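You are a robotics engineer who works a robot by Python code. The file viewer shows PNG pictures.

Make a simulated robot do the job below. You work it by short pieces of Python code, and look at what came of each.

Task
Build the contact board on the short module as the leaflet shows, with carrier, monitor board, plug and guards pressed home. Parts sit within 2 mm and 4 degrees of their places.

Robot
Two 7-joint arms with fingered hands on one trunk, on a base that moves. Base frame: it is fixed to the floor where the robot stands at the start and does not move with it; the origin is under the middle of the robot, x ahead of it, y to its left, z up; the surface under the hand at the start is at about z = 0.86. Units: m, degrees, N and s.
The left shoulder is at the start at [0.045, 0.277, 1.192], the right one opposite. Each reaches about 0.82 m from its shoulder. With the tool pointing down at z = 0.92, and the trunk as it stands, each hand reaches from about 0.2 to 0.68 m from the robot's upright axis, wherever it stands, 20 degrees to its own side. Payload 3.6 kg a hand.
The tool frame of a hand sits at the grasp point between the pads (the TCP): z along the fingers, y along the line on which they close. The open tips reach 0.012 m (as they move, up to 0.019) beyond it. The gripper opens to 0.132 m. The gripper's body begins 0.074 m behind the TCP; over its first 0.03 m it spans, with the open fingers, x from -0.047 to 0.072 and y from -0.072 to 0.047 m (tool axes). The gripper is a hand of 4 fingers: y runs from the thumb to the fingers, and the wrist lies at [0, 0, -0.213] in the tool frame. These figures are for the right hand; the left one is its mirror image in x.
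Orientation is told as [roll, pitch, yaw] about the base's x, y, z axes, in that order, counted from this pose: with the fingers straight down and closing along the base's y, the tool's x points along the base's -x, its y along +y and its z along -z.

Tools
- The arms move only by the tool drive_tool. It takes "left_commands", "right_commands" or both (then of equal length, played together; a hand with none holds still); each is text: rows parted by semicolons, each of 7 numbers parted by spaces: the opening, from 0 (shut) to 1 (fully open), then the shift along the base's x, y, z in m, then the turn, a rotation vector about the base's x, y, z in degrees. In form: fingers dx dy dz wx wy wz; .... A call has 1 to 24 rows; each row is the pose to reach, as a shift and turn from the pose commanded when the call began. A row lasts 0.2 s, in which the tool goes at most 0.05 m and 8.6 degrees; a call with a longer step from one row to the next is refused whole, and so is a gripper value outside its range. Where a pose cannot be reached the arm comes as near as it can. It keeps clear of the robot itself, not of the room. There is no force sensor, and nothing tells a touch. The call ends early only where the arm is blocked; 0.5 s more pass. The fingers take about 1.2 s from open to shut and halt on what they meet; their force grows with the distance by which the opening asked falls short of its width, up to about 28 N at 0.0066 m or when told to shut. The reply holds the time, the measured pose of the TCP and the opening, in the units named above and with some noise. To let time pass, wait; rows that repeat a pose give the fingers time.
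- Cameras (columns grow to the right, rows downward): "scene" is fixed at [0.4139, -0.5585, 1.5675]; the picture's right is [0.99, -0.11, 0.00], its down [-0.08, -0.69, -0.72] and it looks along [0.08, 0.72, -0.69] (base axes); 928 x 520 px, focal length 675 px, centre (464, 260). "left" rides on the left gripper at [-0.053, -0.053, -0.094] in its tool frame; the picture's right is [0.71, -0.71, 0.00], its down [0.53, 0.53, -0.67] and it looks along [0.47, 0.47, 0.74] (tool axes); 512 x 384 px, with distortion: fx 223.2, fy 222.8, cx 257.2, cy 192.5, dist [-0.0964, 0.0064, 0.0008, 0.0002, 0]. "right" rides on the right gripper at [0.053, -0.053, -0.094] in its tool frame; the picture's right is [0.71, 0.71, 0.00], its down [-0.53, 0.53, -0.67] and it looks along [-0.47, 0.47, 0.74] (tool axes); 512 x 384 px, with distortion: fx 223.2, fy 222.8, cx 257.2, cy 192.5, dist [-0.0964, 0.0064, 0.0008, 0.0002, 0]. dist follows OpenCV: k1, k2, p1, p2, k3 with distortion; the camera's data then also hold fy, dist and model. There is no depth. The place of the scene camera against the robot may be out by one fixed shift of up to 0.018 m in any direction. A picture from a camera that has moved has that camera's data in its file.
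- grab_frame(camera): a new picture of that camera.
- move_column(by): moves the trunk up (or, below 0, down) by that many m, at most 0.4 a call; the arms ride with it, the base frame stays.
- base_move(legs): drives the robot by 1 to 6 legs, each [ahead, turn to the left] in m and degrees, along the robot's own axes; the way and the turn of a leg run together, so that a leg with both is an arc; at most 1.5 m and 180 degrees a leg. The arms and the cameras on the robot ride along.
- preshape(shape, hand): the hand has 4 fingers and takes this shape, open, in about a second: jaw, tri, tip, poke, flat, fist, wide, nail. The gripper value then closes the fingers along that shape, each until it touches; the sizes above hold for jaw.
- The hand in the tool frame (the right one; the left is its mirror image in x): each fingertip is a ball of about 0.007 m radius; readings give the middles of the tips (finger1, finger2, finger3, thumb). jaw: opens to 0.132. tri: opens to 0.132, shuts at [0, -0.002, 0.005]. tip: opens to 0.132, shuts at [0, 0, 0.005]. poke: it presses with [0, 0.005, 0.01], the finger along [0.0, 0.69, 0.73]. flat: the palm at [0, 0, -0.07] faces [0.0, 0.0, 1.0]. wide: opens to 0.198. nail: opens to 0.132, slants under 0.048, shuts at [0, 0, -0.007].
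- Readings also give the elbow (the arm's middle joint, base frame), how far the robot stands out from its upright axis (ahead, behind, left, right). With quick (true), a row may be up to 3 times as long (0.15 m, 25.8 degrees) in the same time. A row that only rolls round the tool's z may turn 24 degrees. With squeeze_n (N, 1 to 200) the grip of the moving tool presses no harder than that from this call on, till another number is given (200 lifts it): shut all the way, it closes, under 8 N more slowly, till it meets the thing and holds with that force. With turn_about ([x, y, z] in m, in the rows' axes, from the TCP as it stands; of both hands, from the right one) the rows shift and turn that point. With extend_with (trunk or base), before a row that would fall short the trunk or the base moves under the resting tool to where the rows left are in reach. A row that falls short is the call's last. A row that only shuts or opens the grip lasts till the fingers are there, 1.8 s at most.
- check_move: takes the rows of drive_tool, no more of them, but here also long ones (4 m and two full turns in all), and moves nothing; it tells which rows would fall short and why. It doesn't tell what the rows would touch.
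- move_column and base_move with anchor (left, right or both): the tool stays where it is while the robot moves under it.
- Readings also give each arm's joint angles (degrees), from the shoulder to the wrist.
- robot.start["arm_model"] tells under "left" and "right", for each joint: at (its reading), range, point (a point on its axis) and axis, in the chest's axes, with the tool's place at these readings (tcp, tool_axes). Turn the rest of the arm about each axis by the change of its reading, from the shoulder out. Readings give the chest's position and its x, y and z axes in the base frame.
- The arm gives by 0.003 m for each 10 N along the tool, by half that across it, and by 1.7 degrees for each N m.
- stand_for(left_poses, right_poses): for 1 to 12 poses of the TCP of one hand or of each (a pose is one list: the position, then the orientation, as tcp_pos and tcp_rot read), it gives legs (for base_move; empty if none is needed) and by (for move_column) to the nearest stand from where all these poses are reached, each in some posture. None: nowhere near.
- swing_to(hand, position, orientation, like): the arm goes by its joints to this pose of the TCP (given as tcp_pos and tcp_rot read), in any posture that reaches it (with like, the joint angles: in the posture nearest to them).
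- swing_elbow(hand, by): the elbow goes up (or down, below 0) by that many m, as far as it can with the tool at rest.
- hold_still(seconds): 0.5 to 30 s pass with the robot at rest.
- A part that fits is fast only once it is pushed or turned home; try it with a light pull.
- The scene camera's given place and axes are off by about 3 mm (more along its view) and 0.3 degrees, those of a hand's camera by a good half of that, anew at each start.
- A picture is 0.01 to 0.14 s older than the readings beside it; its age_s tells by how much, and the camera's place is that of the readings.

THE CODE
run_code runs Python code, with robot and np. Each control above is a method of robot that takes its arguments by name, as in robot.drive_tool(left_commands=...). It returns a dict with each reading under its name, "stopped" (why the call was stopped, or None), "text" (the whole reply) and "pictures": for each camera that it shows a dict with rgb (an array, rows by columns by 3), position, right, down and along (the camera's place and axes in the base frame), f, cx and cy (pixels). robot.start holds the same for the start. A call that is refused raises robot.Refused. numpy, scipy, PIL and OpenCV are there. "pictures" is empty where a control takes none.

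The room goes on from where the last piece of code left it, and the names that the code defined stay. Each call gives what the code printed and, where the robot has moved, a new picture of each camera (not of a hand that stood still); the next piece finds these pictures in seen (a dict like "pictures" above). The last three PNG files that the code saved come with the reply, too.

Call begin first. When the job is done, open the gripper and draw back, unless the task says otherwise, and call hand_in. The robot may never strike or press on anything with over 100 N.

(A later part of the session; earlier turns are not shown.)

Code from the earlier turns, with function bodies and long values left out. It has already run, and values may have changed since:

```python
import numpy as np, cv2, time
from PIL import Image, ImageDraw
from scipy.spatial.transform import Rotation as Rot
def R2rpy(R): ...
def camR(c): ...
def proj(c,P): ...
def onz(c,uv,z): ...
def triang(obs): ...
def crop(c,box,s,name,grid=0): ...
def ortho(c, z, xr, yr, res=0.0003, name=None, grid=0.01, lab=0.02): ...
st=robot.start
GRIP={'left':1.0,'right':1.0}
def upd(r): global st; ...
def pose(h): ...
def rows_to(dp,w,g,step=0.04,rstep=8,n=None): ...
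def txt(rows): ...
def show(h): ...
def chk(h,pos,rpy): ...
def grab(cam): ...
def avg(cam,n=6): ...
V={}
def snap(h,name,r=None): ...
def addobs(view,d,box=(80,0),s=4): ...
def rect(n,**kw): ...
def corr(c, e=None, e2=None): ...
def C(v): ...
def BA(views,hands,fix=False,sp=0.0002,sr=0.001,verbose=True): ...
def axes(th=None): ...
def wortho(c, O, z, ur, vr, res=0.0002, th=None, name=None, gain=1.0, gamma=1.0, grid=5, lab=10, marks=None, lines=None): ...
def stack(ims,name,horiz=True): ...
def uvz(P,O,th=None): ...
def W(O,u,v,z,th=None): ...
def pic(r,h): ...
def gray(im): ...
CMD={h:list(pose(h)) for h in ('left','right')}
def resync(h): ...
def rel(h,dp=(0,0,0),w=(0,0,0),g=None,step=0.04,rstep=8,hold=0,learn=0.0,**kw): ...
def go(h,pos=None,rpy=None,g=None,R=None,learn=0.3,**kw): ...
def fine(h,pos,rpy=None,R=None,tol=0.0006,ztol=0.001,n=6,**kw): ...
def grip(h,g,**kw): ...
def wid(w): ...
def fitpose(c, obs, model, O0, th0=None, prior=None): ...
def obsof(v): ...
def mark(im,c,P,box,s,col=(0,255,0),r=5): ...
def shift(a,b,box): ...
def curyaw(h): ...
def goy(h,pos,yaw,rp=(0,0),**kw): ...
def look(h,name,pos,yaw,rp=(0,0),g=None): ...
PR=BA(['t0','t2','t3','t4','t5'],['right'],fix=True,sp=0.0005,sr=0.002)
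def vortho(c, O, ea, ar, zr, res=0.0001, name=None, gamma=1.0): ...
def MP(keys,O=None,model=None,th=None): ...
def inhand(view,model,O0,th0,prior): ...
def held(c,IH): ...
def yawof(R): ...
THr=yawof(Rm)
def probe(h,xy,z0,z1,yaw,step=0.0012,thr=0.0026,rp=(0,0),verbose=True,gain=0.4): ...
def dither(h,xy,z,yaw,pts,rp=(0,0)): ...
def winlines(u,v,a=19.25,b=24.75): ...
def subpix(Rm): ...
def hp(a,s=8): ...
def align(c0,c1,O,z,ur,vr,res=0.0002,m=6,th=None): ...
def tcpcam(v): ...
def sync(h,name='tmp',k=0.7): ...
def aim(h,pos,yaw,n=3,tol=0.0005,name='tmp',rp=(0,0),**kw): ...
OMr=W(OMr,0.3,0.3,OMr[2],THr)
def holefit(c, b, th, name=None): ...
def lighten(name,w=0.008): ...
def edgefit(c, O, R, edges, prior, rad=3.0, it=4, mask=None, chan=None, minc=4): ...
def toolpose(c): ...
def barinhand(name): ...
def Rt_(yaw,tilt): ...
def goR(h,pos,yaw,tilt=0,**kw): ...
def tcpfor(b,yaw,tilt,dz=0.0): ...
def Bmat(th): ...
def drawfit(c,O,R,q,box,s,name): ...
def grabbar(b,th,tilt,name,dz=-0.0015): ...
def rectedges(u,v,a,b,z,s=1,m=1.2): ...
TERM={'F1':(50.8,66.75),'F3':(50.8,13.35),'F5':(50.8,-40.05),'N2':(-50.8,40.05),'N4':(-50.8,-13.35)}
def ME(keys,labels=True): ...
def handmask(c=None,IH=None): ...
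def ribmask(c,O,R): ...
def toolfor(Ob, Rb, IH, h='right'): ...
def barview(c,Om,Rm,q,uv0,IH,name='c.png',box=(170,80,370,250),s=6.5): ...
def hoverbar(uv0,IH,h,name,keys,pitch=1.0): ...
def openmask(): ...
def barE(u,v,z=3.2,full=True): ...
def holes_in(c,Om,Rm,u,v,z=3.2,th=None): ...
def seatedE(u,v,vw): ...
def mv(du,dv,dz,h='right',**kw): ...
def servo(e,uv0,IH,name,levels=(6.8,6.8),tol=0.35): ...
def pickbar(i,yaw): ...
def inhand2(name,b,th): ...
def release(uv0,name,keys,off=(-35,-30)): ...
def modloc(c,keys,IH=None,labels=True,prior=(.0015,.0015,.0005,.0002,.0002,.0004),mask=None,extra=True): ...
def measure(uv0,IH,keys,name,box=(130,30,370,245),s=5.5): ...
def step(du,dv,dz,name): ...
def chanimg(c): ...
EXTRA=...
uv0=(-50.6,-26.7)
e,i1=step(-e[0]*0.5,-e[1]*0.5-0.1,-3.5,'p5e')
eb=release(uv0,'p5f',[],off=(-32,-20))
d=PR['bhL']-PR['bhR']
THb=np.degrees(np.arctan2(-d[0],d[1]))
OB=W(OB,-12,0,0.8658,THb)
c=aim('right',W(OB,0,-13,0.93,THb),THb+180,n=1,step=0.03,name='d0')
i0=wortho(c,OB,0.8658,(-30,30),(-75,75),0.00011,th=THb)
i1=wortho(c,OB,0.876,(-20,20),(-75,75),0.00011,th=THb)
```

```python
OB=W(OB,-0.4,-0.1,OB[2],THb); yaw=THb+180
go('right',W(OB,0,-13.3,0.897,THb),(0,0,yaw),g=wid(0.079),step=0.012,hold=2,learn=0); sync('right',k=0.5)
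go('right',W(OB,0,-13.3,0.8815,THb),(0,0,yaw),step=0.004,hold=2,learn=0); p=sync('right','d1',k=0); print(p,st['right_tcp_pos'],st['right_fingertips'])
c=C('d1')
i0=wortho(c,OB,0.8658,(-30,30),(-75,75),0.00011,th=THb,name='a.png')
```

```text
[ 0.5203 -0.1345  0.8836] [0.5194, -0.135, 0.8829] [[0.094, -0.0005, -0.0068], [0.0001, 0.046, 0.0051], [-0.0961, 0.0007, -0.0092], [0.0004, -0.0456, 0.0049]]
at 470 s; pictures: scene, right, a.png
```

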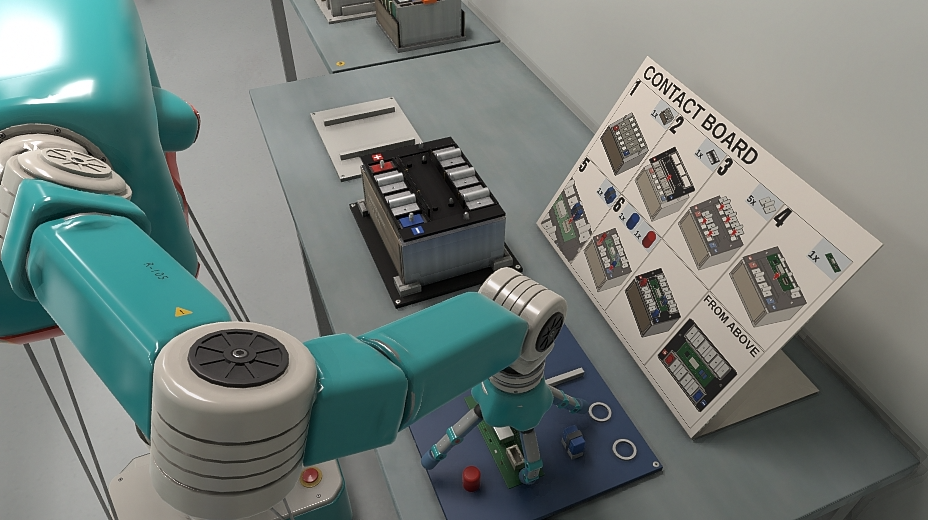

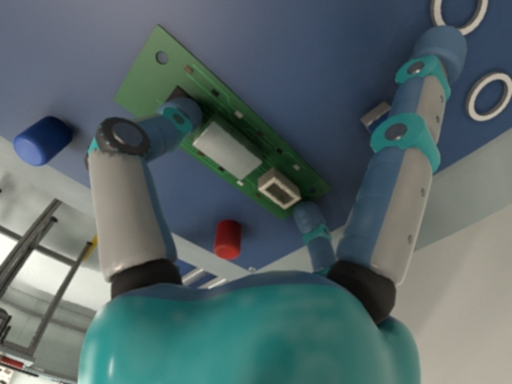

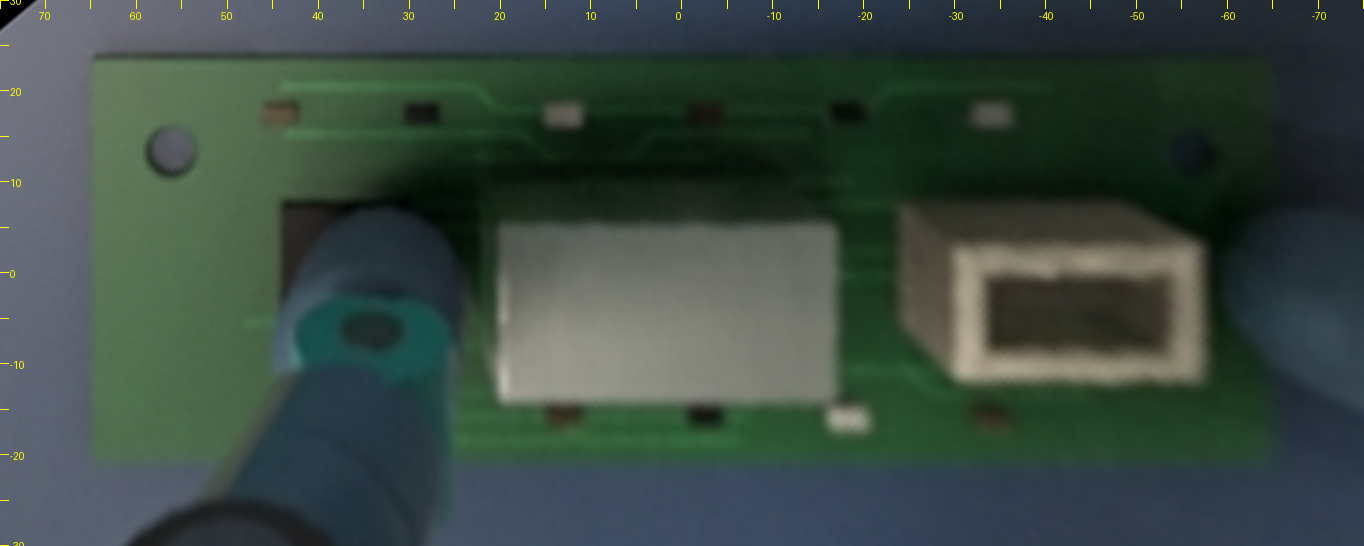

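```python
def greenchan(c):
    a=c['rgb'].astype(np.float32); return 400*np.clip((a[...,1]-a[...,2])/(a.sum(-1)+20)+0.02,0,0.12)*2
def circ(u,v,r,z,s):
    E=[]
    for a in np.arange(0,360,30):
        n=np.array([np.cos(np.radians(a)),np.sin(np.radians(a)),0]); t=np.array([-n[1],n[0],0]); p=np.array([u,v,z])+n*r
        E.append((tuple(p-t*0.3),tuple(p+t*0.3),tuple(n),s))
    return E
GE=[((22,63,-0.8),(22,-60,-0.8),(1,0,0),1),((20,65,-0.5),(-20,65,-0.5),(0,1,0),1),((-22,63,0),(-22,55,0),(-1,0,0),1),((-22,18,0),(-22,-55,0),(-1,0,0),1),((20,-65,0),(9,-65,0),(0,-1,0),1)]+circ(12,56,2.7,-0.4,-1)
c0=C('d1'); O0,R0_,q=edgefit(c0,W(OB,1.3,0,OB[2],THb),Bmat(THb),GE,np.array([.003,.003,.001,.002,.002,.02]),rad=4,chan=greenchan(c0))
Rc=camR(c0); I0=(Rc@(O0-c0['position']),Rc@R0_)
mv(0,0,1.2,hold=1)
GRIP['right']=0
rows=[[0,0,0,0],[0,0,0,0.0003],[0,0,0,0.0006],[0,0,0,0.001],[0,0,0,0.005],[0,0,0,0.012],[0,0,0,0.022],[0,0,0,0.035]]
r=upd(robot.drive_tool(right_commands=txt([x+[0,0,0] for x in rows]),squeeze_n=13)); CMD['right'][0][2]+=0.035
upd(robot.hold_still(seconds=1.0)); print(st['right_grip_width'],st['right_fingertips'])
sync('right','d2',k=0.5); c=C('d2'); O,R=held(c,I0)
O,R,q=edgefit(c,O,R,GE,np.array([.003,.003,.002,.05,.05,.03]),rad=5,chan=greenchan(c))
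def drawpts(c,q,P,box,s,name):
    im=crop(c,box,s,name,20); d=ImageDraw.Draw(im)
    for u,v in q: d.ellipse([((u+.5-box[0])*s-1,(v+.5-box[1])*s-1),((u+.5-box[0])*s+1,(v+.5-box[1])*s+1)],fill=(255,255,0))
    for PP,col in P: mark(im,c,PP,box[:2],s,col=col)
    im.save(name); return im
BP=np.array([(12,56,0),(12,-56,0),(8.8,21.9,10.3),(8.8,-11.9,10.3),(-8.8,21.9,10.3),(-8.8,-11.9,10.3),(7,-23.8,10),(7,-48.5,10),(-7,-23.8,10),(-7,-48.5,10)])/1e3
drawpts(c,q,[(O+BP@R.T,(255,0,0))],(100,15,345,235),5,'c.png')
p,Rt=tcpcam(V['d2']); print('in tool',np.round(Rt.T@(O-p)*1e3,2),'tilt',np.round(np.degrees(R[2,:2]),1))
Rc=camR(c); IB=(Rc@(O-c['position']),Rc@R)
```

```text
edgefit n=279/279 med|r|=0.10 shift [0.36 0.04 0.27] rot [-0.12  0.97  0.04]
0.0642 [[0.0825, -0.0001, 0.0019], [-0.0002, 0.039, 0.0048], [-0.0836, 0.0, 0.001], [-0.0003, -0.0396, 0.0042]]
edgefit n=268/279 med|r|=0.20 shift [ 0.29 -1.35 -0.43] rot [-0.46  1.4   0.23]
in tool [  0.02 -13.07  18.13] tilt [-2.4 -0.6]
at 474 s; pictures: scene, right, c.png
```

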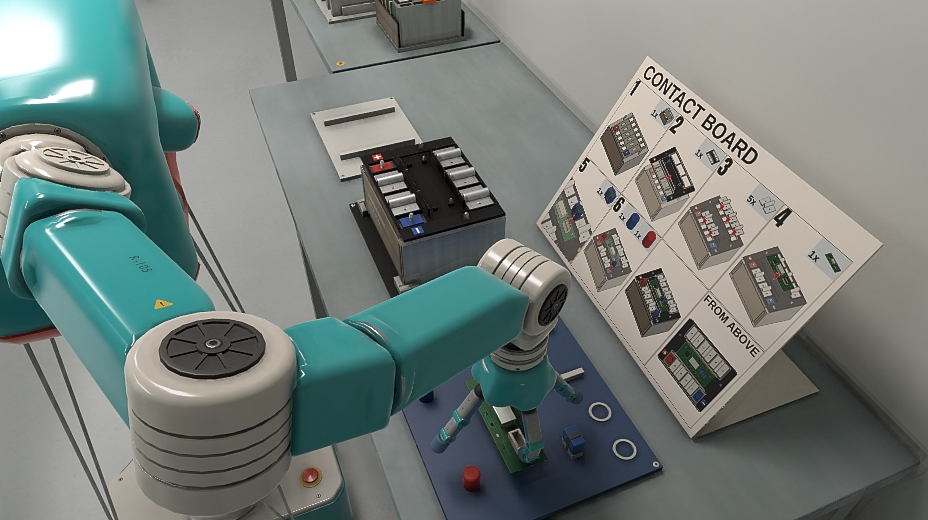

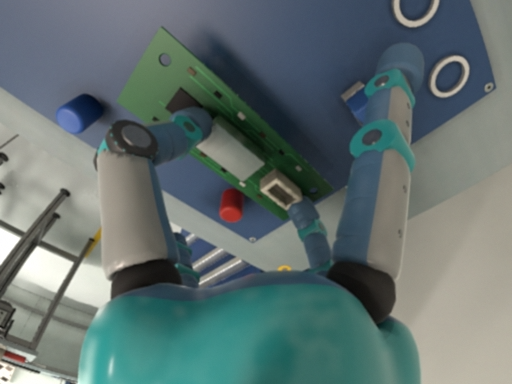

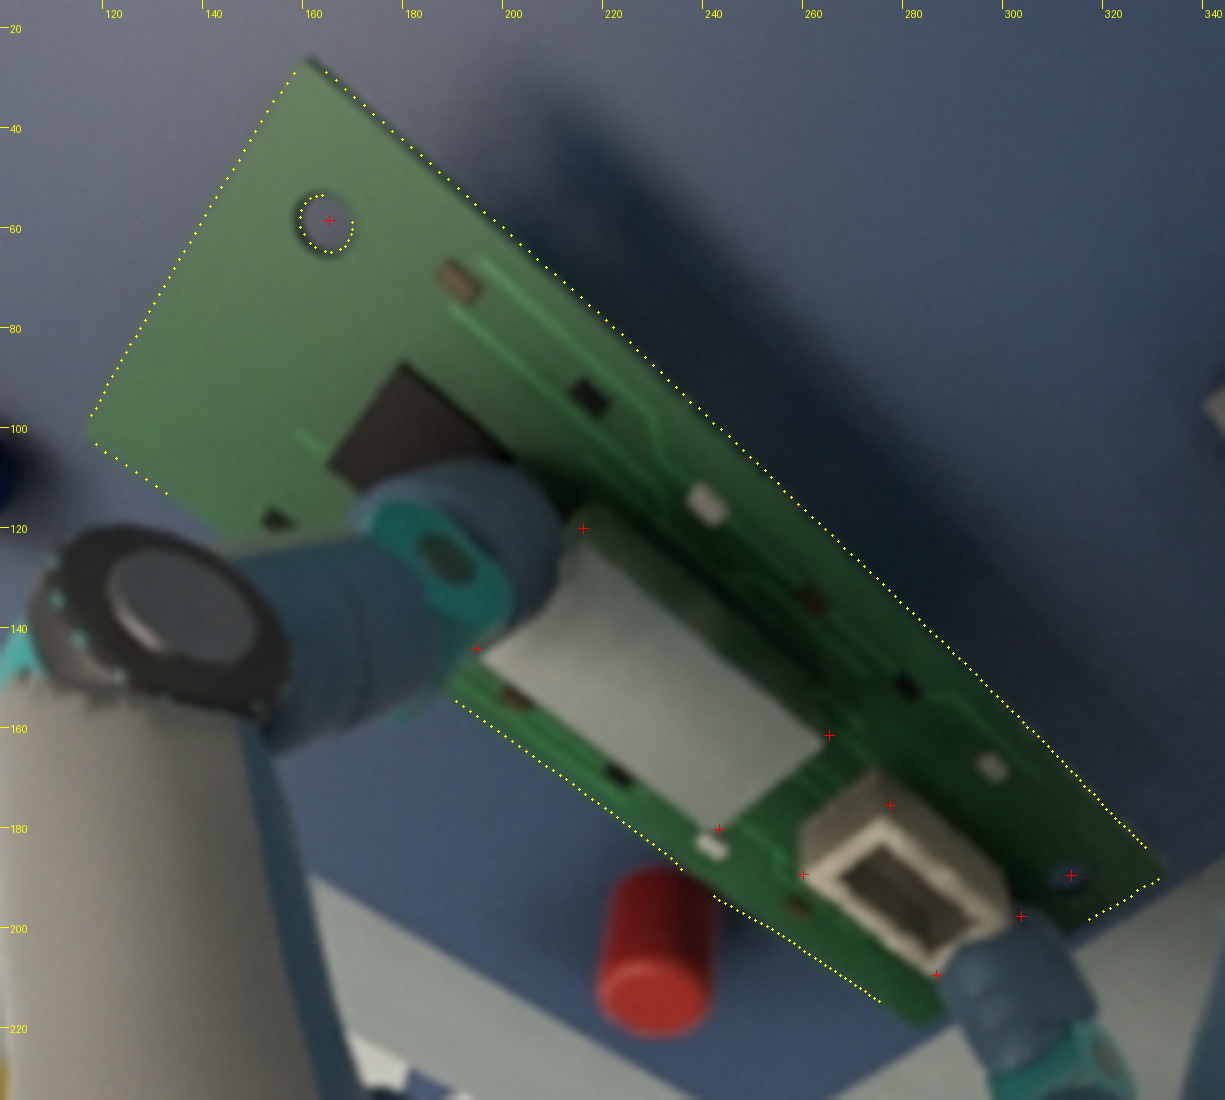

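```python
import inspect
print(EXTRA); print(GE)
c=snap('right','b0')
Image.fromarray(V['b0']['rgb']).resize((1024,768),Image.LANCZOS).save('a.png')
Image.fromarray(grab('scene')['rgb']).save('b.png')
```

```text
[((-35.15, 51.5, 3.2), (-69.35, 51.5, 3.2), (0, 1, 0), 1), ((-35.15, 2.299999999999997, 3.2), (-69.35, 2.299999999999997, 3.2), (0, -1, 0), 1), ((-70.35, 50.5, 3.2), (-70.35, 37.9, 3.2), (-1, 0, 0), 1), ((-70.35, 13.899999999999999, 3.2), (-70.35, 3.299999999999997, 3.2), (-1, 0, 0), 1), ((np.float64(-49.7), np.float64(41.1), np.float64(3.2)), (np.float64(-49.7), np.float64(41.699999999999996), np.float64(3.2)), (np.float64(1.0), np.float64(0.0), np.float64(0.0)), -1), ((np.float64(-49.94185245480488), np.float64(42.28388347648318), np.float64(3.2)), (np.float64(-50.366116523516816), np.float64(42.70814754519512), np.float64(3.2)), (np.float64(0.7071067811865476), np.float64(0.7071067811865475), np.float64(0.0)), -1), ((np.float64(-50.95), np.float64(42.949999999999996), np.float64(3.2)), (np.float64(-51.55), np.float64(42.949999999999996), np.float64(3.2)), (np.float64(6.123233995736766e-17), np.float64(1.0), np.float64(0.0)), -1), ((np.float64(-52.133883476483184), np.float64(42.70814754519512), np.float64(3.2)), (np.float64(-52.55814754519512), np.float64(42.28388347648318), np.float64(3.2)), (np.float64(-0.7071067811865475), np.float64(0.7071067811865476), np.float64(0.0)), -1), ((np.float64(-52.8), np.float64(41.699999999999996), np.float64(3.2)), (np.float64(-52.8), np.float64(41.1), np.float64(3.2)), (np.float64(-1.0), np.float64(1.2246467991473532e-16), np.float64(0.0)), -1), ((np.float64(-52.55814754519512), np.float64(40.516116523516814), np.float64(3.2)), (np.float64(-52.133883476483184), np.float64(40.09185245480488), np.float64(3.2)), (np.float64(-0.7071067811865477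), np.float64(-0.7071067811865475), np.float64(0.0)), -1), ((np.float64(-51.55), np.float64(39.85), np.float64(3.2)), (np.float64(-50.95), np.float64(39.85), np.float64(3.2)), (np.float64(-1.8369701987210297e-16), np.float64(-1.0), np.float64(0.0)), -1), ((np.float64(-50.366116523516816), np.float64(40.09185245480488), np.float64(3.2)), (np.float64(-49.94185245480488), np.float64(40.516116523516814), np.float64(3.2)), (np.float64(0.7071067811865474), np.float64(-0.7071067811865477), np.float64(0.0)), -1), ((np.float64(-49.7), np.float64(12.099999999999998), np.float64(3.2)), (np.float64(-49.7), np.float64(12.7), np.float64(3.2)), (np.float64(1.0), np.float64(0.0), np.float64(0.0)), -1), ((np.float64(-49.94185245480488), np.float64(13.283883476483183), np.float64(3.2)), (np.float64(-50.366116523516816), np.float64(13.70814754519511), np.float64(3.2)), (np.float64(0.7071067811865476), np.float64(0.7071067811865475), np.float64(0.0)), -1), ((np.float64(-50.95), np.float64(13.95), np.float64(3.2)), (np.float64(-51.55), np.float64(13.95), np.float64(3.2)), (np.float64(6.123233995736766e-17), np.float64(1.0), np.float64(0.0)), -1), ((np.float64(-52.133883476483184), np.float64(13.70814754519511), np.float64(3.2)), (np.float64(-52.55814754519512), np.float64(13.283883476483183), np.float64(3.2)), (np.float64(-0.7071067811865475), np.float64(0.7071067811865476), np.float64(0.0)), -1), ((np.float64(-52.8), np.float64(12.7), np.float64(3.2)), (np.float64(-52.8), np.float64(12.099999999999998), np.float64(3.2)), (np.float64(-1.0), np.float64(1.2246467991473532e-16), np.float64(0.0)), -1), ((np.float64(-52.55814754519512), np.float64(11.516116523516814), np.float64(3.2)), (np.float64(-52.133883476483184), np.float64(11.091852454804886), np.float64(3.2)), (np.float64(-0.7071067811865477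), np.float64(-0.7071067811865475), np.float64(0.0)), -1), ((np.float64(-51.55), np.float64(10.849999999999998), np.float64(3.2)), (np.float64(-50.95), np.float64(10.849999999999998), np.float64(3.2)), (np.float64(-1.8369701987210297e-16), np.float64(-1.0), np.float64(0.0)), -1), ((np.float64(-50.366116523516816), np.float64(11.091852454804886), np.float64(3.2)), (np.float64(-49.94185245480488), np.float64(11.516116523516814), np.float64(3.2)), (np.float64(0.7071067811865474), np.float64(-0.7071067811865477), np.float64(0.0)), -1), ((-32.15, 50.5, 3.2), (-32.15, 35.9, 3.2), (1, 0, 0), 1), ((-32.15, 15.899999999999999, 3.2), (-32.15, 3.299999999999997, 3.2), (1, 0, 0), 1), ((-35.8, -75.05, 4.0), (-35.8, -58.45, 4.0), (1, 0, 0), 1), ((-65.4, -75.05, 4.0), (-65.4, -58.45, 4.0), (-1, 0, 0), 1), ((-64.2, -57.25, 4.0), (-37.0, -57.25, 4.0), (0, 1, 0), 1), ((-64.2, -76.25, 4.0), (-37.0, -76.25, 4.0), (0, -1, 0), 1)]
[((22, 63, -0.8), (22, -60, -0.8), (1, 0, 0), 1), ((20, 65, -0.5), (-20, 65, -0.5), (0, 1, 0), 1), ((-22, 63, 0), (-22, 55, 0), (-1, 0, 0), 1), ((-22, 18, 0), (-22, -55, 0), (-1, 0, 0), 1), ((20, -65, 0), (9, -65, 0), (0, -1, 0), 1), ((np.float64(14.7), np.float64(55.7), np.float64(-0.4)), (np.float64(14.7), np.float64(56.3), np.float64(-0.4)), (np.float64(1.0), np.float64(0.0), np.float64(0.0)), -1), ((np.float64(14.488268590217984), np.float64(57.09019237886467), np.float64(-0.4)), (np.float64(14.188268590217984), np.float64(57.60980762113533), np.float64(-0.4)), (np.float64(0.8660254037844387), np.float64(0.49999999999999994), np.float64(0.0)), -1), ((np.float64(13.609807621135332), np.float64(58.18826859021799), np.float64(-0.4)), (np.float64(13.090192378864668), np.float64(58.488268590217984), np.float64(-0.4)), (np.float64(0.5000000000000001), np.float64(0.8660254037844386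), np.float64(0.0)), -1), ((np.float64(12.3), np.float64(58.7), np.float64(-0.4)), (np.float64(11.7), np.float64(58.7), np.float64(-0.4)), (np.float64(6.123233995736766e-17), np.float64(1.0), np.float64(0.0)), -1), ((np.float64(10.909807621135332), np.float64(58.488268590217984), np.float64(-0.4)), (np.float64(10.390192378864668), np.float64(58.18826859021799), np.float64(-0.4)), (np.float64(-0.4999999999999998), np.float64(0.8660254037844387), np.float64(0.0)), -1), ((np.float64(9.811731409782016), np.float64(57.60980762113533), np.float64(-0.4)), (np.float64(9.511731409782016), np.float64(57.09019237886467), np.float64(-0.4)), (np.float64(-0.8660254037844387), np.float64(0.49999999999999994), np.float64(0.0)), -1), ((np.float64(9.3), np.float64(56.3), np.float64(-0.4)), (np.float64(9.3), np.float64(55.7), np.float64(-0.4)), (np.float64(-1.0), np.float64(1.2246467991473532e-16), np.float64(0.0)), -1), ((np.float64(9.511731409782016), np.float64(54.90980762113533), np.float64(-0.4)), (np.float64(9.811731409782016), np.float64(54.39019237886467), np.float64(-0.4)), (np.float64(-0.8660254037844386), np.float64(-0.5000000000000001), np.float64(0.0)), -1), ((np.float64(10.390192378864667), np.float64(53.81173140978201), np.float64(-0.4)), (np.float64(10.90980762113533), np.float64(53.511731409782016), np.float64(-0.4)), (np.float64(-0.5000000000000004), np.float64(-0.8660254037844384), np.float64(0.0)), -1), ((np.float64(11.7), np.float64(53.3), np.float64(-0.4)), (np.float64(12.3), np.float64(53.3), np.float64(-0.4)), (np.float64(-1.8369701987210297e-16), np.float64(-1.0), np.float64(0.0)), -1), ((np.float64(13.090192378864668), np.float64(53.511731409782016), np.float64(-0.4)), (np.float64(13.609807621135332), np.float64(53.81173140978201), np.float64(-0.4)), (np.float64(0.5000000000000001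), np.float64(-0.8660254037844386), np.float64(0.0)), -1), ((np.float64(14.188268590217984), np.float64(54.39019237886467), np.float64(-0.4)), (np.float64(14.488268590217984), np.float64(54.90980762113533), np.float64(-0.4)), (np.float64(0.8660254037844384), np.float64(-0.5000000000000004), np.float64(0.0)), -1)]
at 474 s; pictures: a.png, b.png
```

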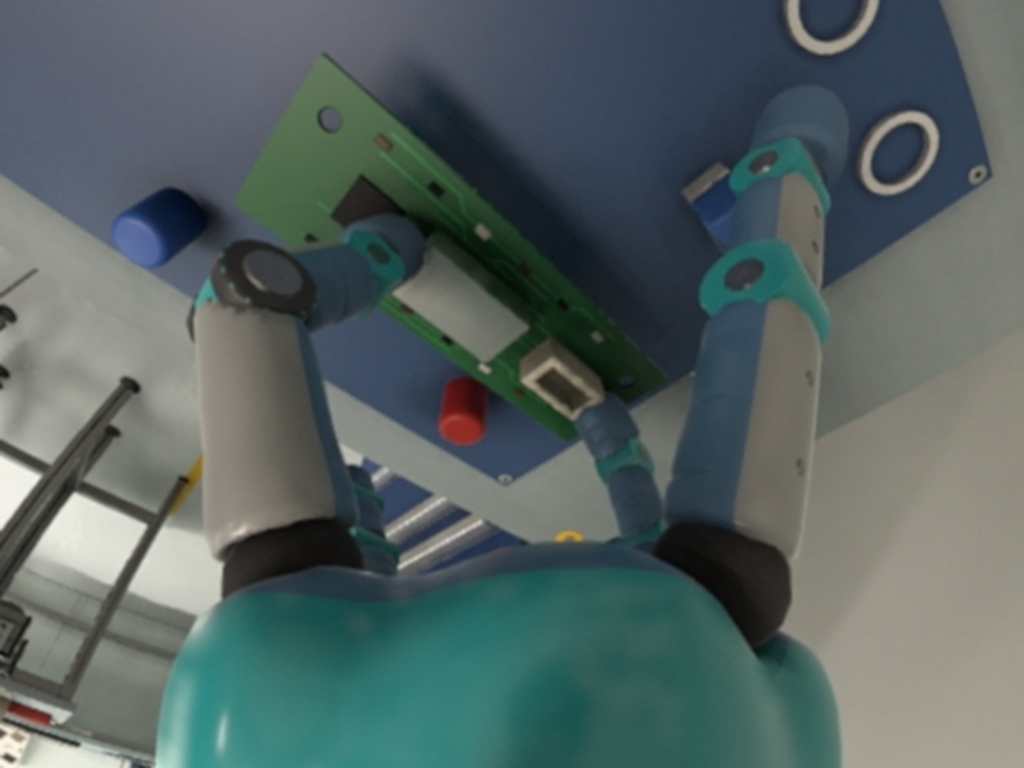

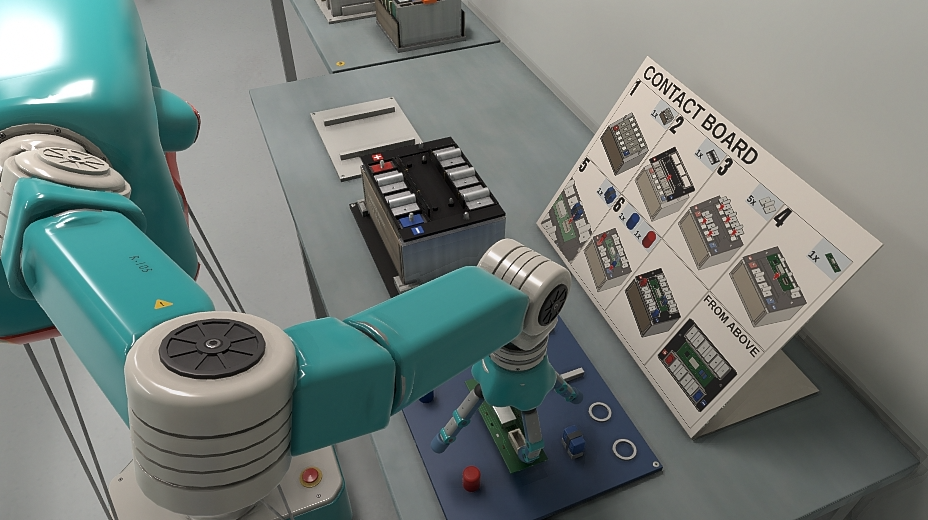

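```python
Ob=W(OMr,0,0,OMr[2]+0.007,THr)
pT,RT=toolfor(Ob,Bmat(THr),IB); print(pT,R2rpy(RT), uvz(pT,OMr,THr))
print(tcpcam(V['b0'])[0], R2rpy(tcpcam(V['b0'])[1]))
```

```text
[0.4649 0.234  0.9832] [  -0.4909    2.4538 -164.3228] [ -0.8546 -13.2198 983.2421]
[ 0.5195 -0.1354  0.9197] [   0.1485    0.0471 -164.4418]
at 474 s; pictures: none, as the robot has not moved
```

```python
print(st['right_fingertips'], st['right_grip_width'])
p0=CMD['right'][0].copy()
go('right',[p0[0]-0.02,p0[1],1.04],learn=0,step=0.03)
go('right',[pT[0],pT[1],1.04],rpy=(0,0,195.7),learn=0,step=0.03,hold=1)
c=aim('right',np.array([pT[0],pT[1],1.025]),195.7,name='b1',step=0.02)
Image.fromarray(V['b1']['rgb']).resize((1024,768),Image.LANCZOS).save('a.png')
print(st['right_fingertips'], st['right_grip_width'])
```

```text
[[0.0825, -0.0001, 0.0019], [-0.0002, 0.039, 0.0048], [-0.0836, 0.0, 0.001], [-0.0003, -0.0396, 0.0042]] 0.0642
aim 3 err uvz [-0.5 -1.2 -0.6] yaw 195.6
[[0.0834, 0.0004, 0.0009], [-0.0002, 0.039, 0.0048], [-0.0836, 0.0, 0.001], [-0.0003, -0.0396, 0.0042]] 0.0642
at 481 s; pictures: scene, right, a.png
```

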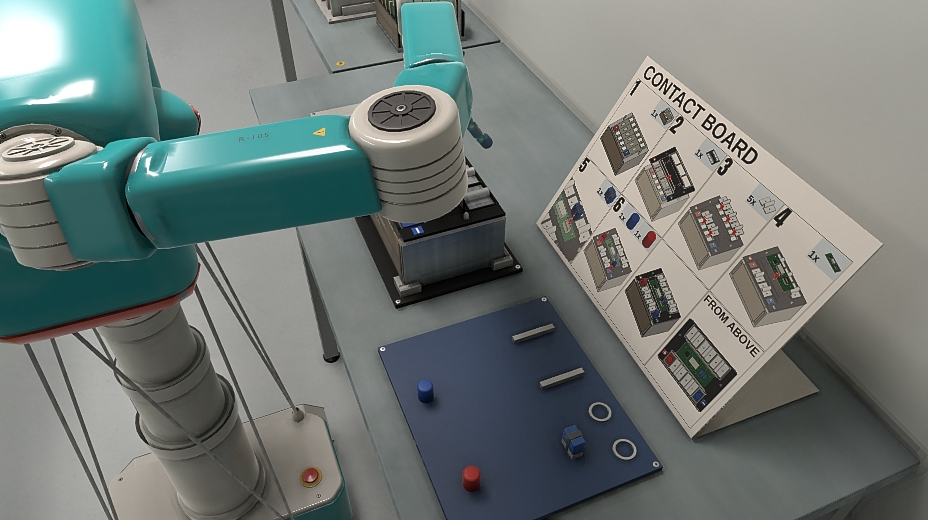

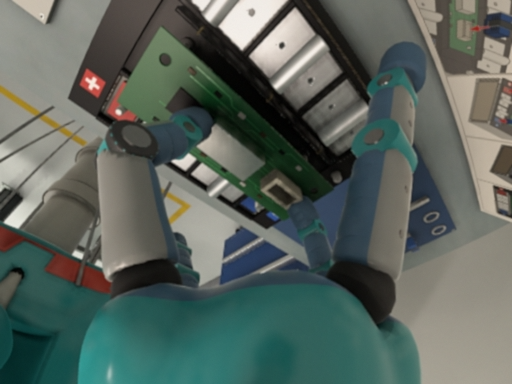

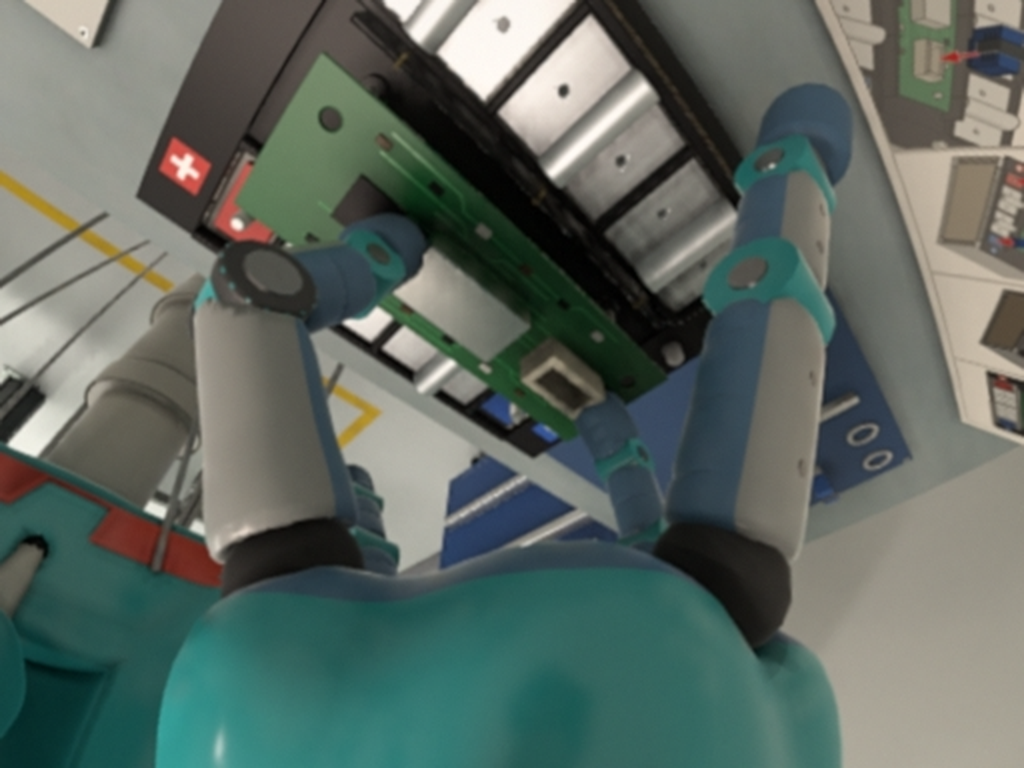

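```python
def boost(c,gain=1.6,gam=0.6):
    c2=dict(c); c2['rgb']=np.clip(((c['rgb']/255.*gain))**gam*255,0,255).astype(np.uint8); return c2
c=C('b1'); Rm=Bmat(THr)
def MP(L,O=None,R=None):
    O=OMr if O is None else O; R=Bmat(THr) if R is None else R
    return O+np.array(L,float)@R.T/1e3
pins=[(12,56,12.5),(12,-56,12.5),(12,56,5),(12,-56,5)]
feats=[(20,-91.8,13.5),(20,91.8,13.5),(-50.6,92.5,4.5),(-50.6,66.75,15.5),(-50.6,-66.75,15.5)]+[(50.8,v+s,3.2) for v in (54.05,.15,-53.4) for s in (14.5,-14.5)]
Ob,Rb=held(c,IB)
drawpts(boost(c),[],[(MP(pins),(255,0,0)),(MP(feats),(0,255,255)),(Ob+BP@Rb.T,(255,0,255))],(60,0,380,240),4,'a.png')
print(uvz(Ob,OMr,THr),yawof(Rb)); print(TERM)
```

```text
[  -1.3815   -1.7225 1006.2248] 15.855098347693565
{'F1': (50.8, 66.75), 'F3': (50.8, 13.35), 'F5': (50.8, -40.05), 'N2': (-50.8, 40.05), 'N4': (-50.8, -13.35)}
at 481 s; pictures: a.png
```

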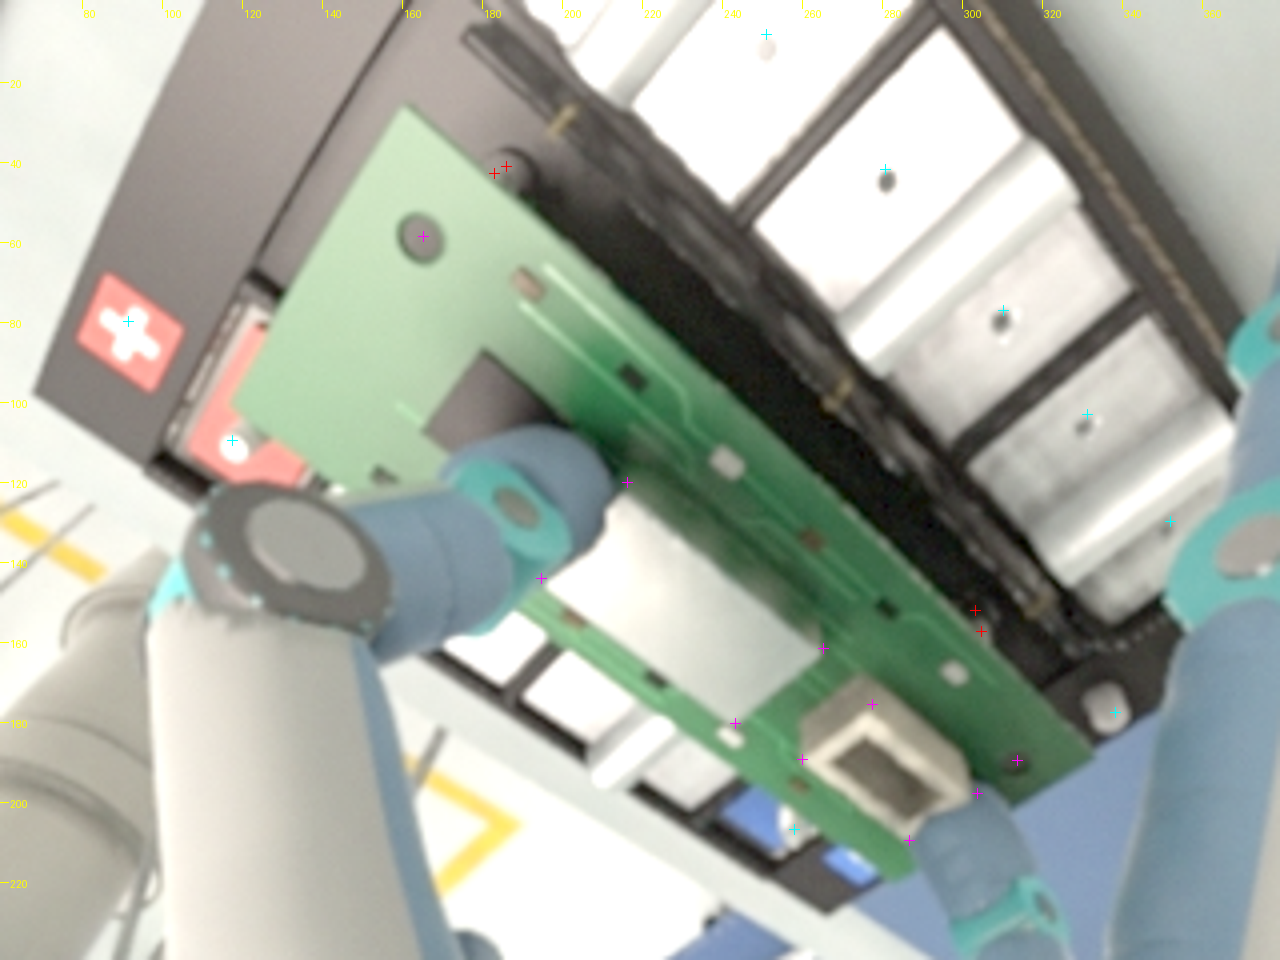

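```python
mv(-12,0,-17,step=0.01,hold=2)
def avgsnap(h,name,n=4):
    A=[];P=[];Rs=[]
    for i in range(n):
        c=snap(h,name); A.append(c['rgb'].astype(np.float32)); P.append(c['position']); Rs.append(camR(c))
    c=dict(c); c['rgb']=np.clip(np.mean(A,0)+0.5,0,255).astype(np.uint8); c['rgbf']=np.mean(A,0)
    print('pos spread',np.round(np.std(P,0)*1e3,2))
    c['position']=np.mean(P,0); R=Rot.from_matrix(np.array(Rs)).mean().as_matrix(); c['right'],c['down'],c['along']=R
    V[name]=c; return c
avgsnap('right','b2')
c=C('b2'); Ob,Rb=held(c,IB); print(uvz(Ob,OMr,THr),yawof(Rb))
drawpts(boost(c,2.0),[],[(MP(pins),(255,0,0)),(MP(feats),(0,255,255)),(Ob+BP@Rb.T,(255,0,255))],(60,0,380,240),4,'a.png')
```

```text
pos spread [0. 0. 0.]
[-10.9751   0.3411 989.8432] 15.82502608616168
at 482 s; pictures: scene, right, a.png
```

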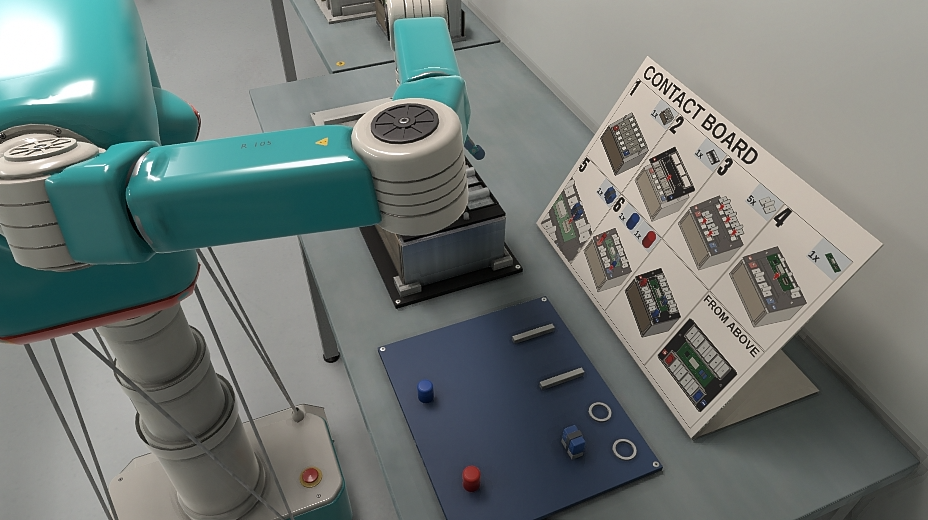

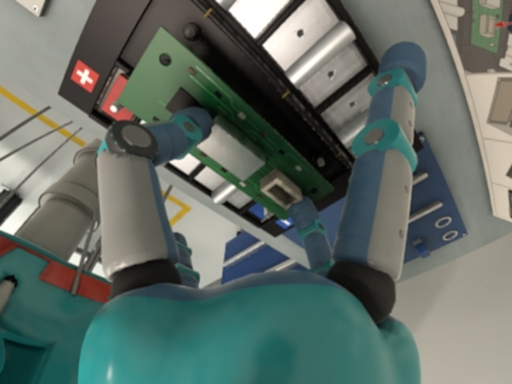

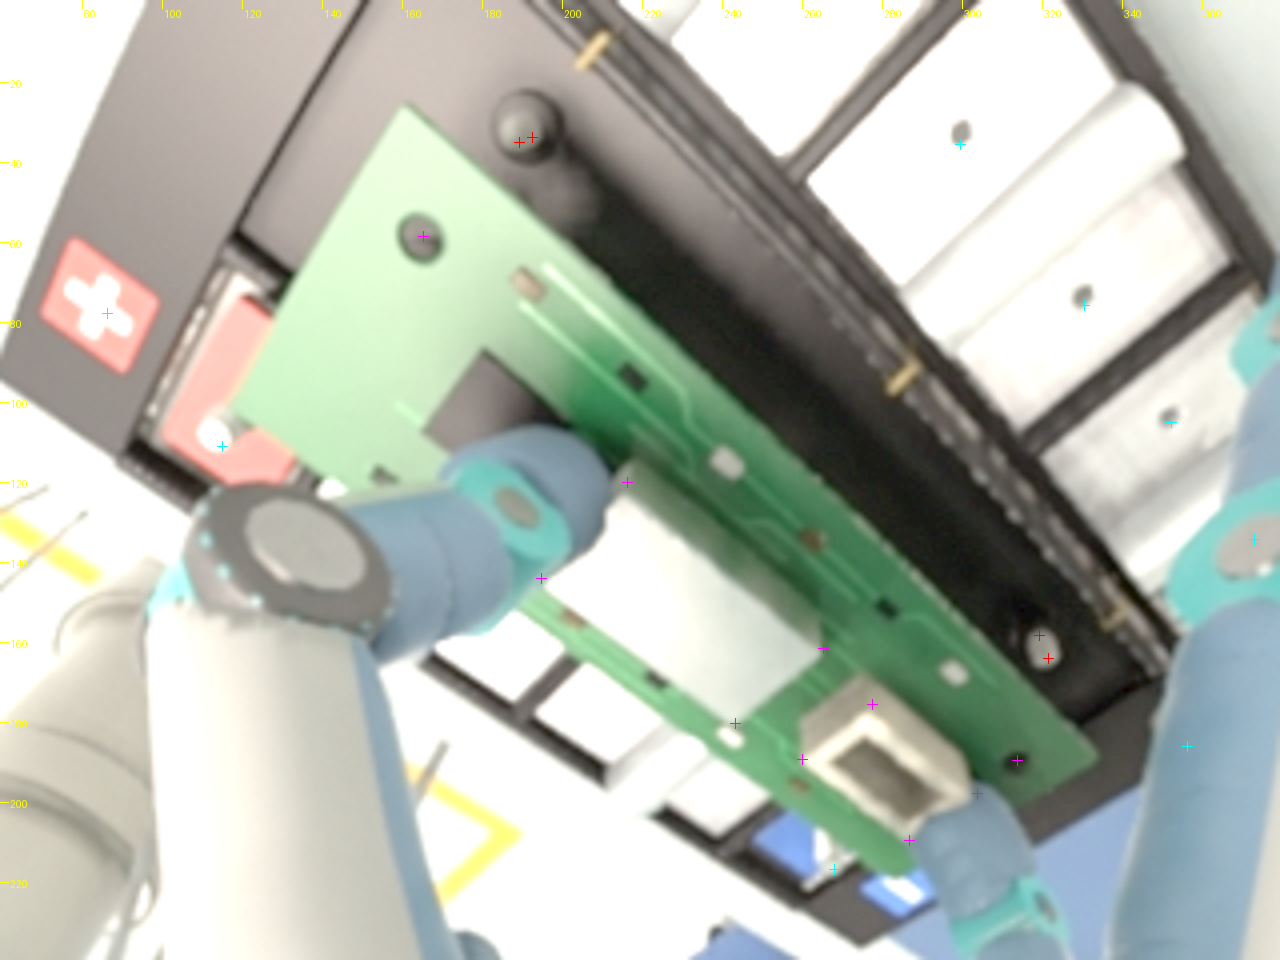

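```python
c=C('b2'); cb=boost(c,2.5,0.7)
a=crop(cb,(150,10,220,80),9,'t.png',10); b=crop(boost(c,3.5,0.7),(280,135,350,205),9,'t.png',10)
im=Image.new('RGB',(1260,630)); im.paste(a,(0,0)); im.paste(b,(630,0)); im.save('a.png')
```

```text
at 482 s; pictures: t.png, a.png
```

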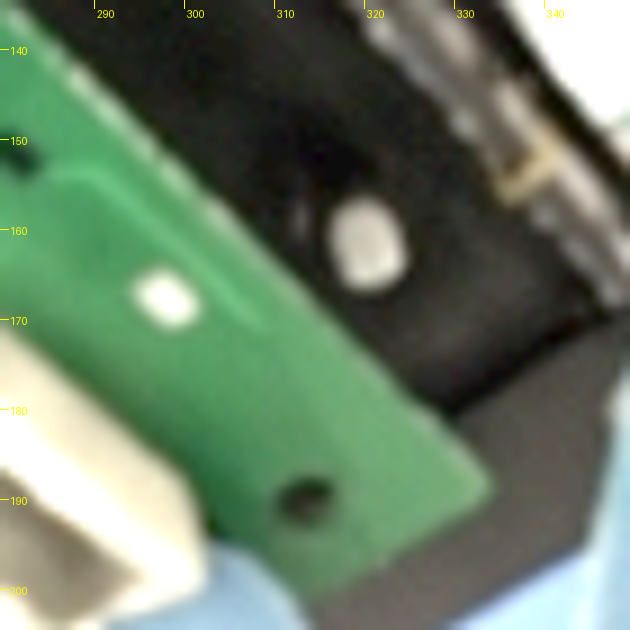

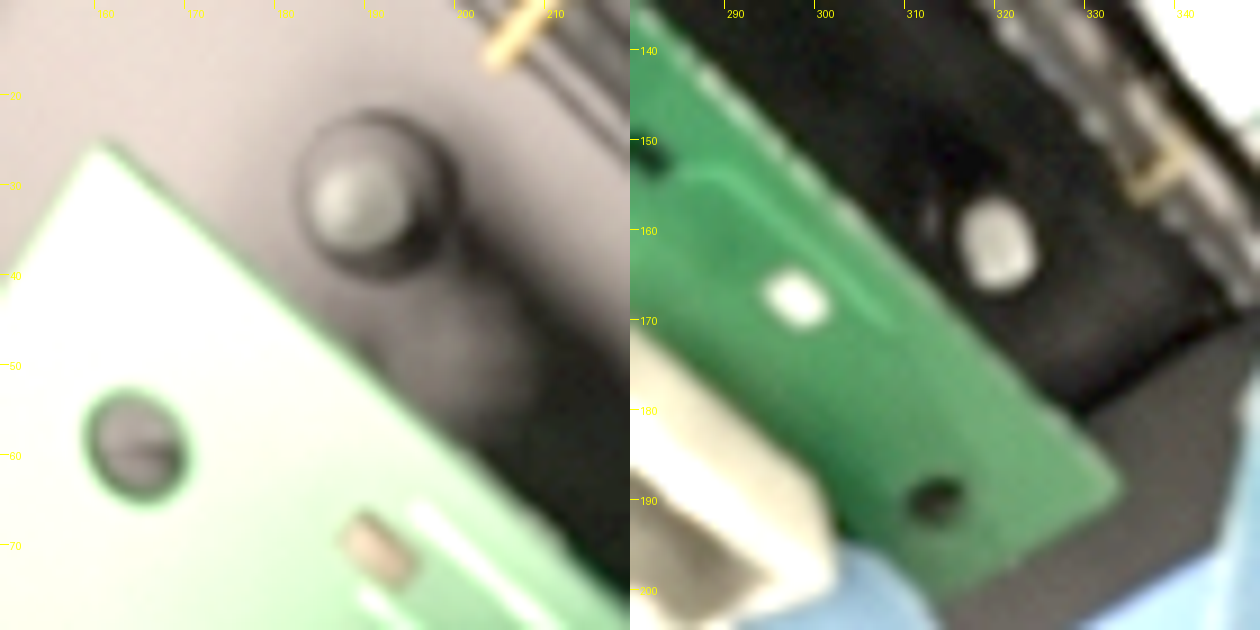

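```python
def blob(c,uv,r=5,sign=-1,s1=1.2,s2=4):
    g=gray(c['rgb']); d=sign*(cv2.GaussianBlur(g,(0,0),s1)-cv2.GaussianBlur(g,(0,0),s2))
    x,y=int(round(uv[0])),int(round(uv[1])); sub=d[y-r:y+r+1,x-r:x+r+1]; i,j,m=subpix(sub); return (x-r+j,y-r+i)
def redc(c,uv,r=22):
    a=c['rgb'].astype(float); x,y=int(uv[0]),int(uv[1]); s=a[y-r:y+r+1,x-r:x+r+1]
    m=((s[...,0]-s[...,1])>35).astype(np.uint8); n,lab=cv2.connectedComponents(m); 
    k=max(range(1,n),key=lambda k:(lab==k).sum()/(1+np.hypot(*(np.argwhere(lab==k).mean(0)-r))))
    w=np.clip(np.minimum(s[...,1],s[...,2])-110,0,50)*(cv2.fillConvexPoly(np.zeros_like(m),cv2.convexHull(np.argwhere(lab==k)[:,::-1].astype(np.int32)),1))
    Y,X=np.mgrid[:2*r+1,:2*r+1]; return (x-r+(X*w).sum()/w.sum(),y-r+(Y*w).sum()/w.sum())
MOD={'h1':(50.8,39.55,3.2),'h2':(50.8,14.65,3.2),'h3':(50.8,-14.35,3.2),'h4':(50.8,-38.9,3.2),'lab':(-50.6,92.5,4.5),'pL':(12,56,8),'pR':(12,-56,8),'stud':(-50.6,66.75,15.5)}
def modobs(c,keys=('h1','h2','h3','h4','lab')):
    o={}
    for k in keys:
        uv=proj(c,MP([MOD[k]]))[0]
        if not(6<uv[0]<505 and 7<uv[1]<370): continue
        o[k]=redc(c,uv) if k=='lab' else blob(c,uv)
    return o
o=modobs(c); o['pL']=(189.6,32.2); o['pR']=(320.3,161.6); print(o)
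Om,Rm=fitpose(c,o,MOD,OMr,THr,prior=np.array([.003,.003,.0015,.003,.003,.005]))
for k in o: print(k,np.round(proj(c,MP([MOD[k]],Om,Rm))[0]-o[k],2))
Ob,Rb=held(c,IB)
for i in (0,1):
    print('hole',np.round(Rm.T@(Ob+Rb@BP[i]-Om)*1e3,2))
for k in ('pL','pR'):
    print(k,np.round(Rm.T@(onz(c,[o[k]],Om[2]+0.008)[0]-Om)*1e3,2))
```

```text
{'h2': (np.float64(299.5702151656151), np.float64(32.62189057469368)), 'h3': (np.float64(330.0487557463348), np.float64(73.55326327681541)), 'h4': (np.float64(351.5665510594845), np.float64(103.67445483803749)), 'lab': (np.float64(84.22107314148681), np.float64(76.193345323741)), 'pL': (189.6, 32.2), 'pR': (320.3, 161.6)}
shift uvz mm [0.42 1.26 0.97] rot deg [-0.18  0.04 -0.04] rms px 0.62
h2 [-0.6  0.7]
h3 [0.5  0.53]
h4 [0.84 0.14]
lab [-0.24  0.08]
pL [-0.09 -0.27]
pR [-0.39 -1.46]
hole [ 0.65 54.96 30.09]
hole [  0.5  -57.04  30.21]
pL [11.97 55.87  8.19]
pR [ 11.43 -57.37   7.83]
at 482 s; pictures: none, as the robot has not moved
```

```python
MOD['pL']=(12,56,9.3); MOD['pR']=(12,-56,9.3)
# refine hole references from this picture (module frame fixed by pins)
Om,Rm=fitpose(c,o,MOD,OMr,THr,prior=np.array([.003,.003,.0015,.003,.003,.005]))
for k in o: print(k,np.round(proj(c,MP([MOD[k]],Om,Rm))[0]-o[k],2))
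for i in (0,1): print('hole',np.round(Rm.T@(Ob+Rb@BP[i]-Om)*1e3,2))
mv(11.3,0.9,0,step=0.01); mv(0,0,-6,step=0.006,hold=2)
def bcheck(name,extra={}):
    avgsnap('right',name,3); c=C(name); o=modobs(c); o.update(extra)
    Om,Rm=fitpose(c,o,MOD,OMr,THr,prior=np.array([.003,.003,.0015,.003,.003,.005]))
    print({k:np.round(proj(c,MP([MOD[k]],Om,Rm))[0]-o[k],2).tolist() for k in o})
    O2,R2,q=edgefit(c,*held(c,IB),GE,np.array([.001,.001,.001,.01,.01,.01]),chan=greenchan(c),minc=3)
    for Ob,Rb in (held(c,IB),(O2,R2)):
        print('holes',[np.round(Rm.T@(Ob+Rb@BP[i]-Om)*1e3,2).tolist() for i in (0,1)])
    Ob,Rb=held(c,IB)
    drawpts(boost(c,1.5,0.7),[],[(MP(pins,Om,Rm),(255,0,0)),(MP(feats,Om,Rm),(0,255,255)),(Ob+BP@Rb.T,(255,0,255))],(60,0,380,240),4,'a.png')
    return c,Om,Rm
c,Om,Rm=bcheck('b3')
```

```text
shift uvz mm [0.47 1.22 0.54] rot deg [-0.04  0.08 -0.09] rms px 0.45
h2 [-0.52  0.68]
h3 [0.42 0.4 ]
h4 [ 0.64 -0.09]
lab [ 0.01 -0.15]
pL [-0.33 -0.16]
pR [-0.1  -0.86]
hole [ 0.54 55.07 30.38]
hole [  0.48 -56.93  30.78]
pos spread [0. 0. 0.]
shift uvz mm [-0.44 -0.31  0.04] rot deg [ 0.11  0.11 -0.08] rms px 0.43
{'h1': [-0.15, -0.61], 'h2': [-0.58, 0.73], 'h3': [0.22, 0.42], 'h4': [0.41, -0.36], 'lab': [0.24, -0.21]}
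edgefit n=252/279 med|r|=0.27 shift [1.96 0.04 2.38] rot [-0.1   0.53  0.33]
holes [[10.78, 56.69, 24.42], [10.85, -55.31, 25.21]]
holes [[12.5, 56.81, 26.53], [13.22, -55.18, 27.48]]
at 484 s; pictures: scene, right, a.png
```

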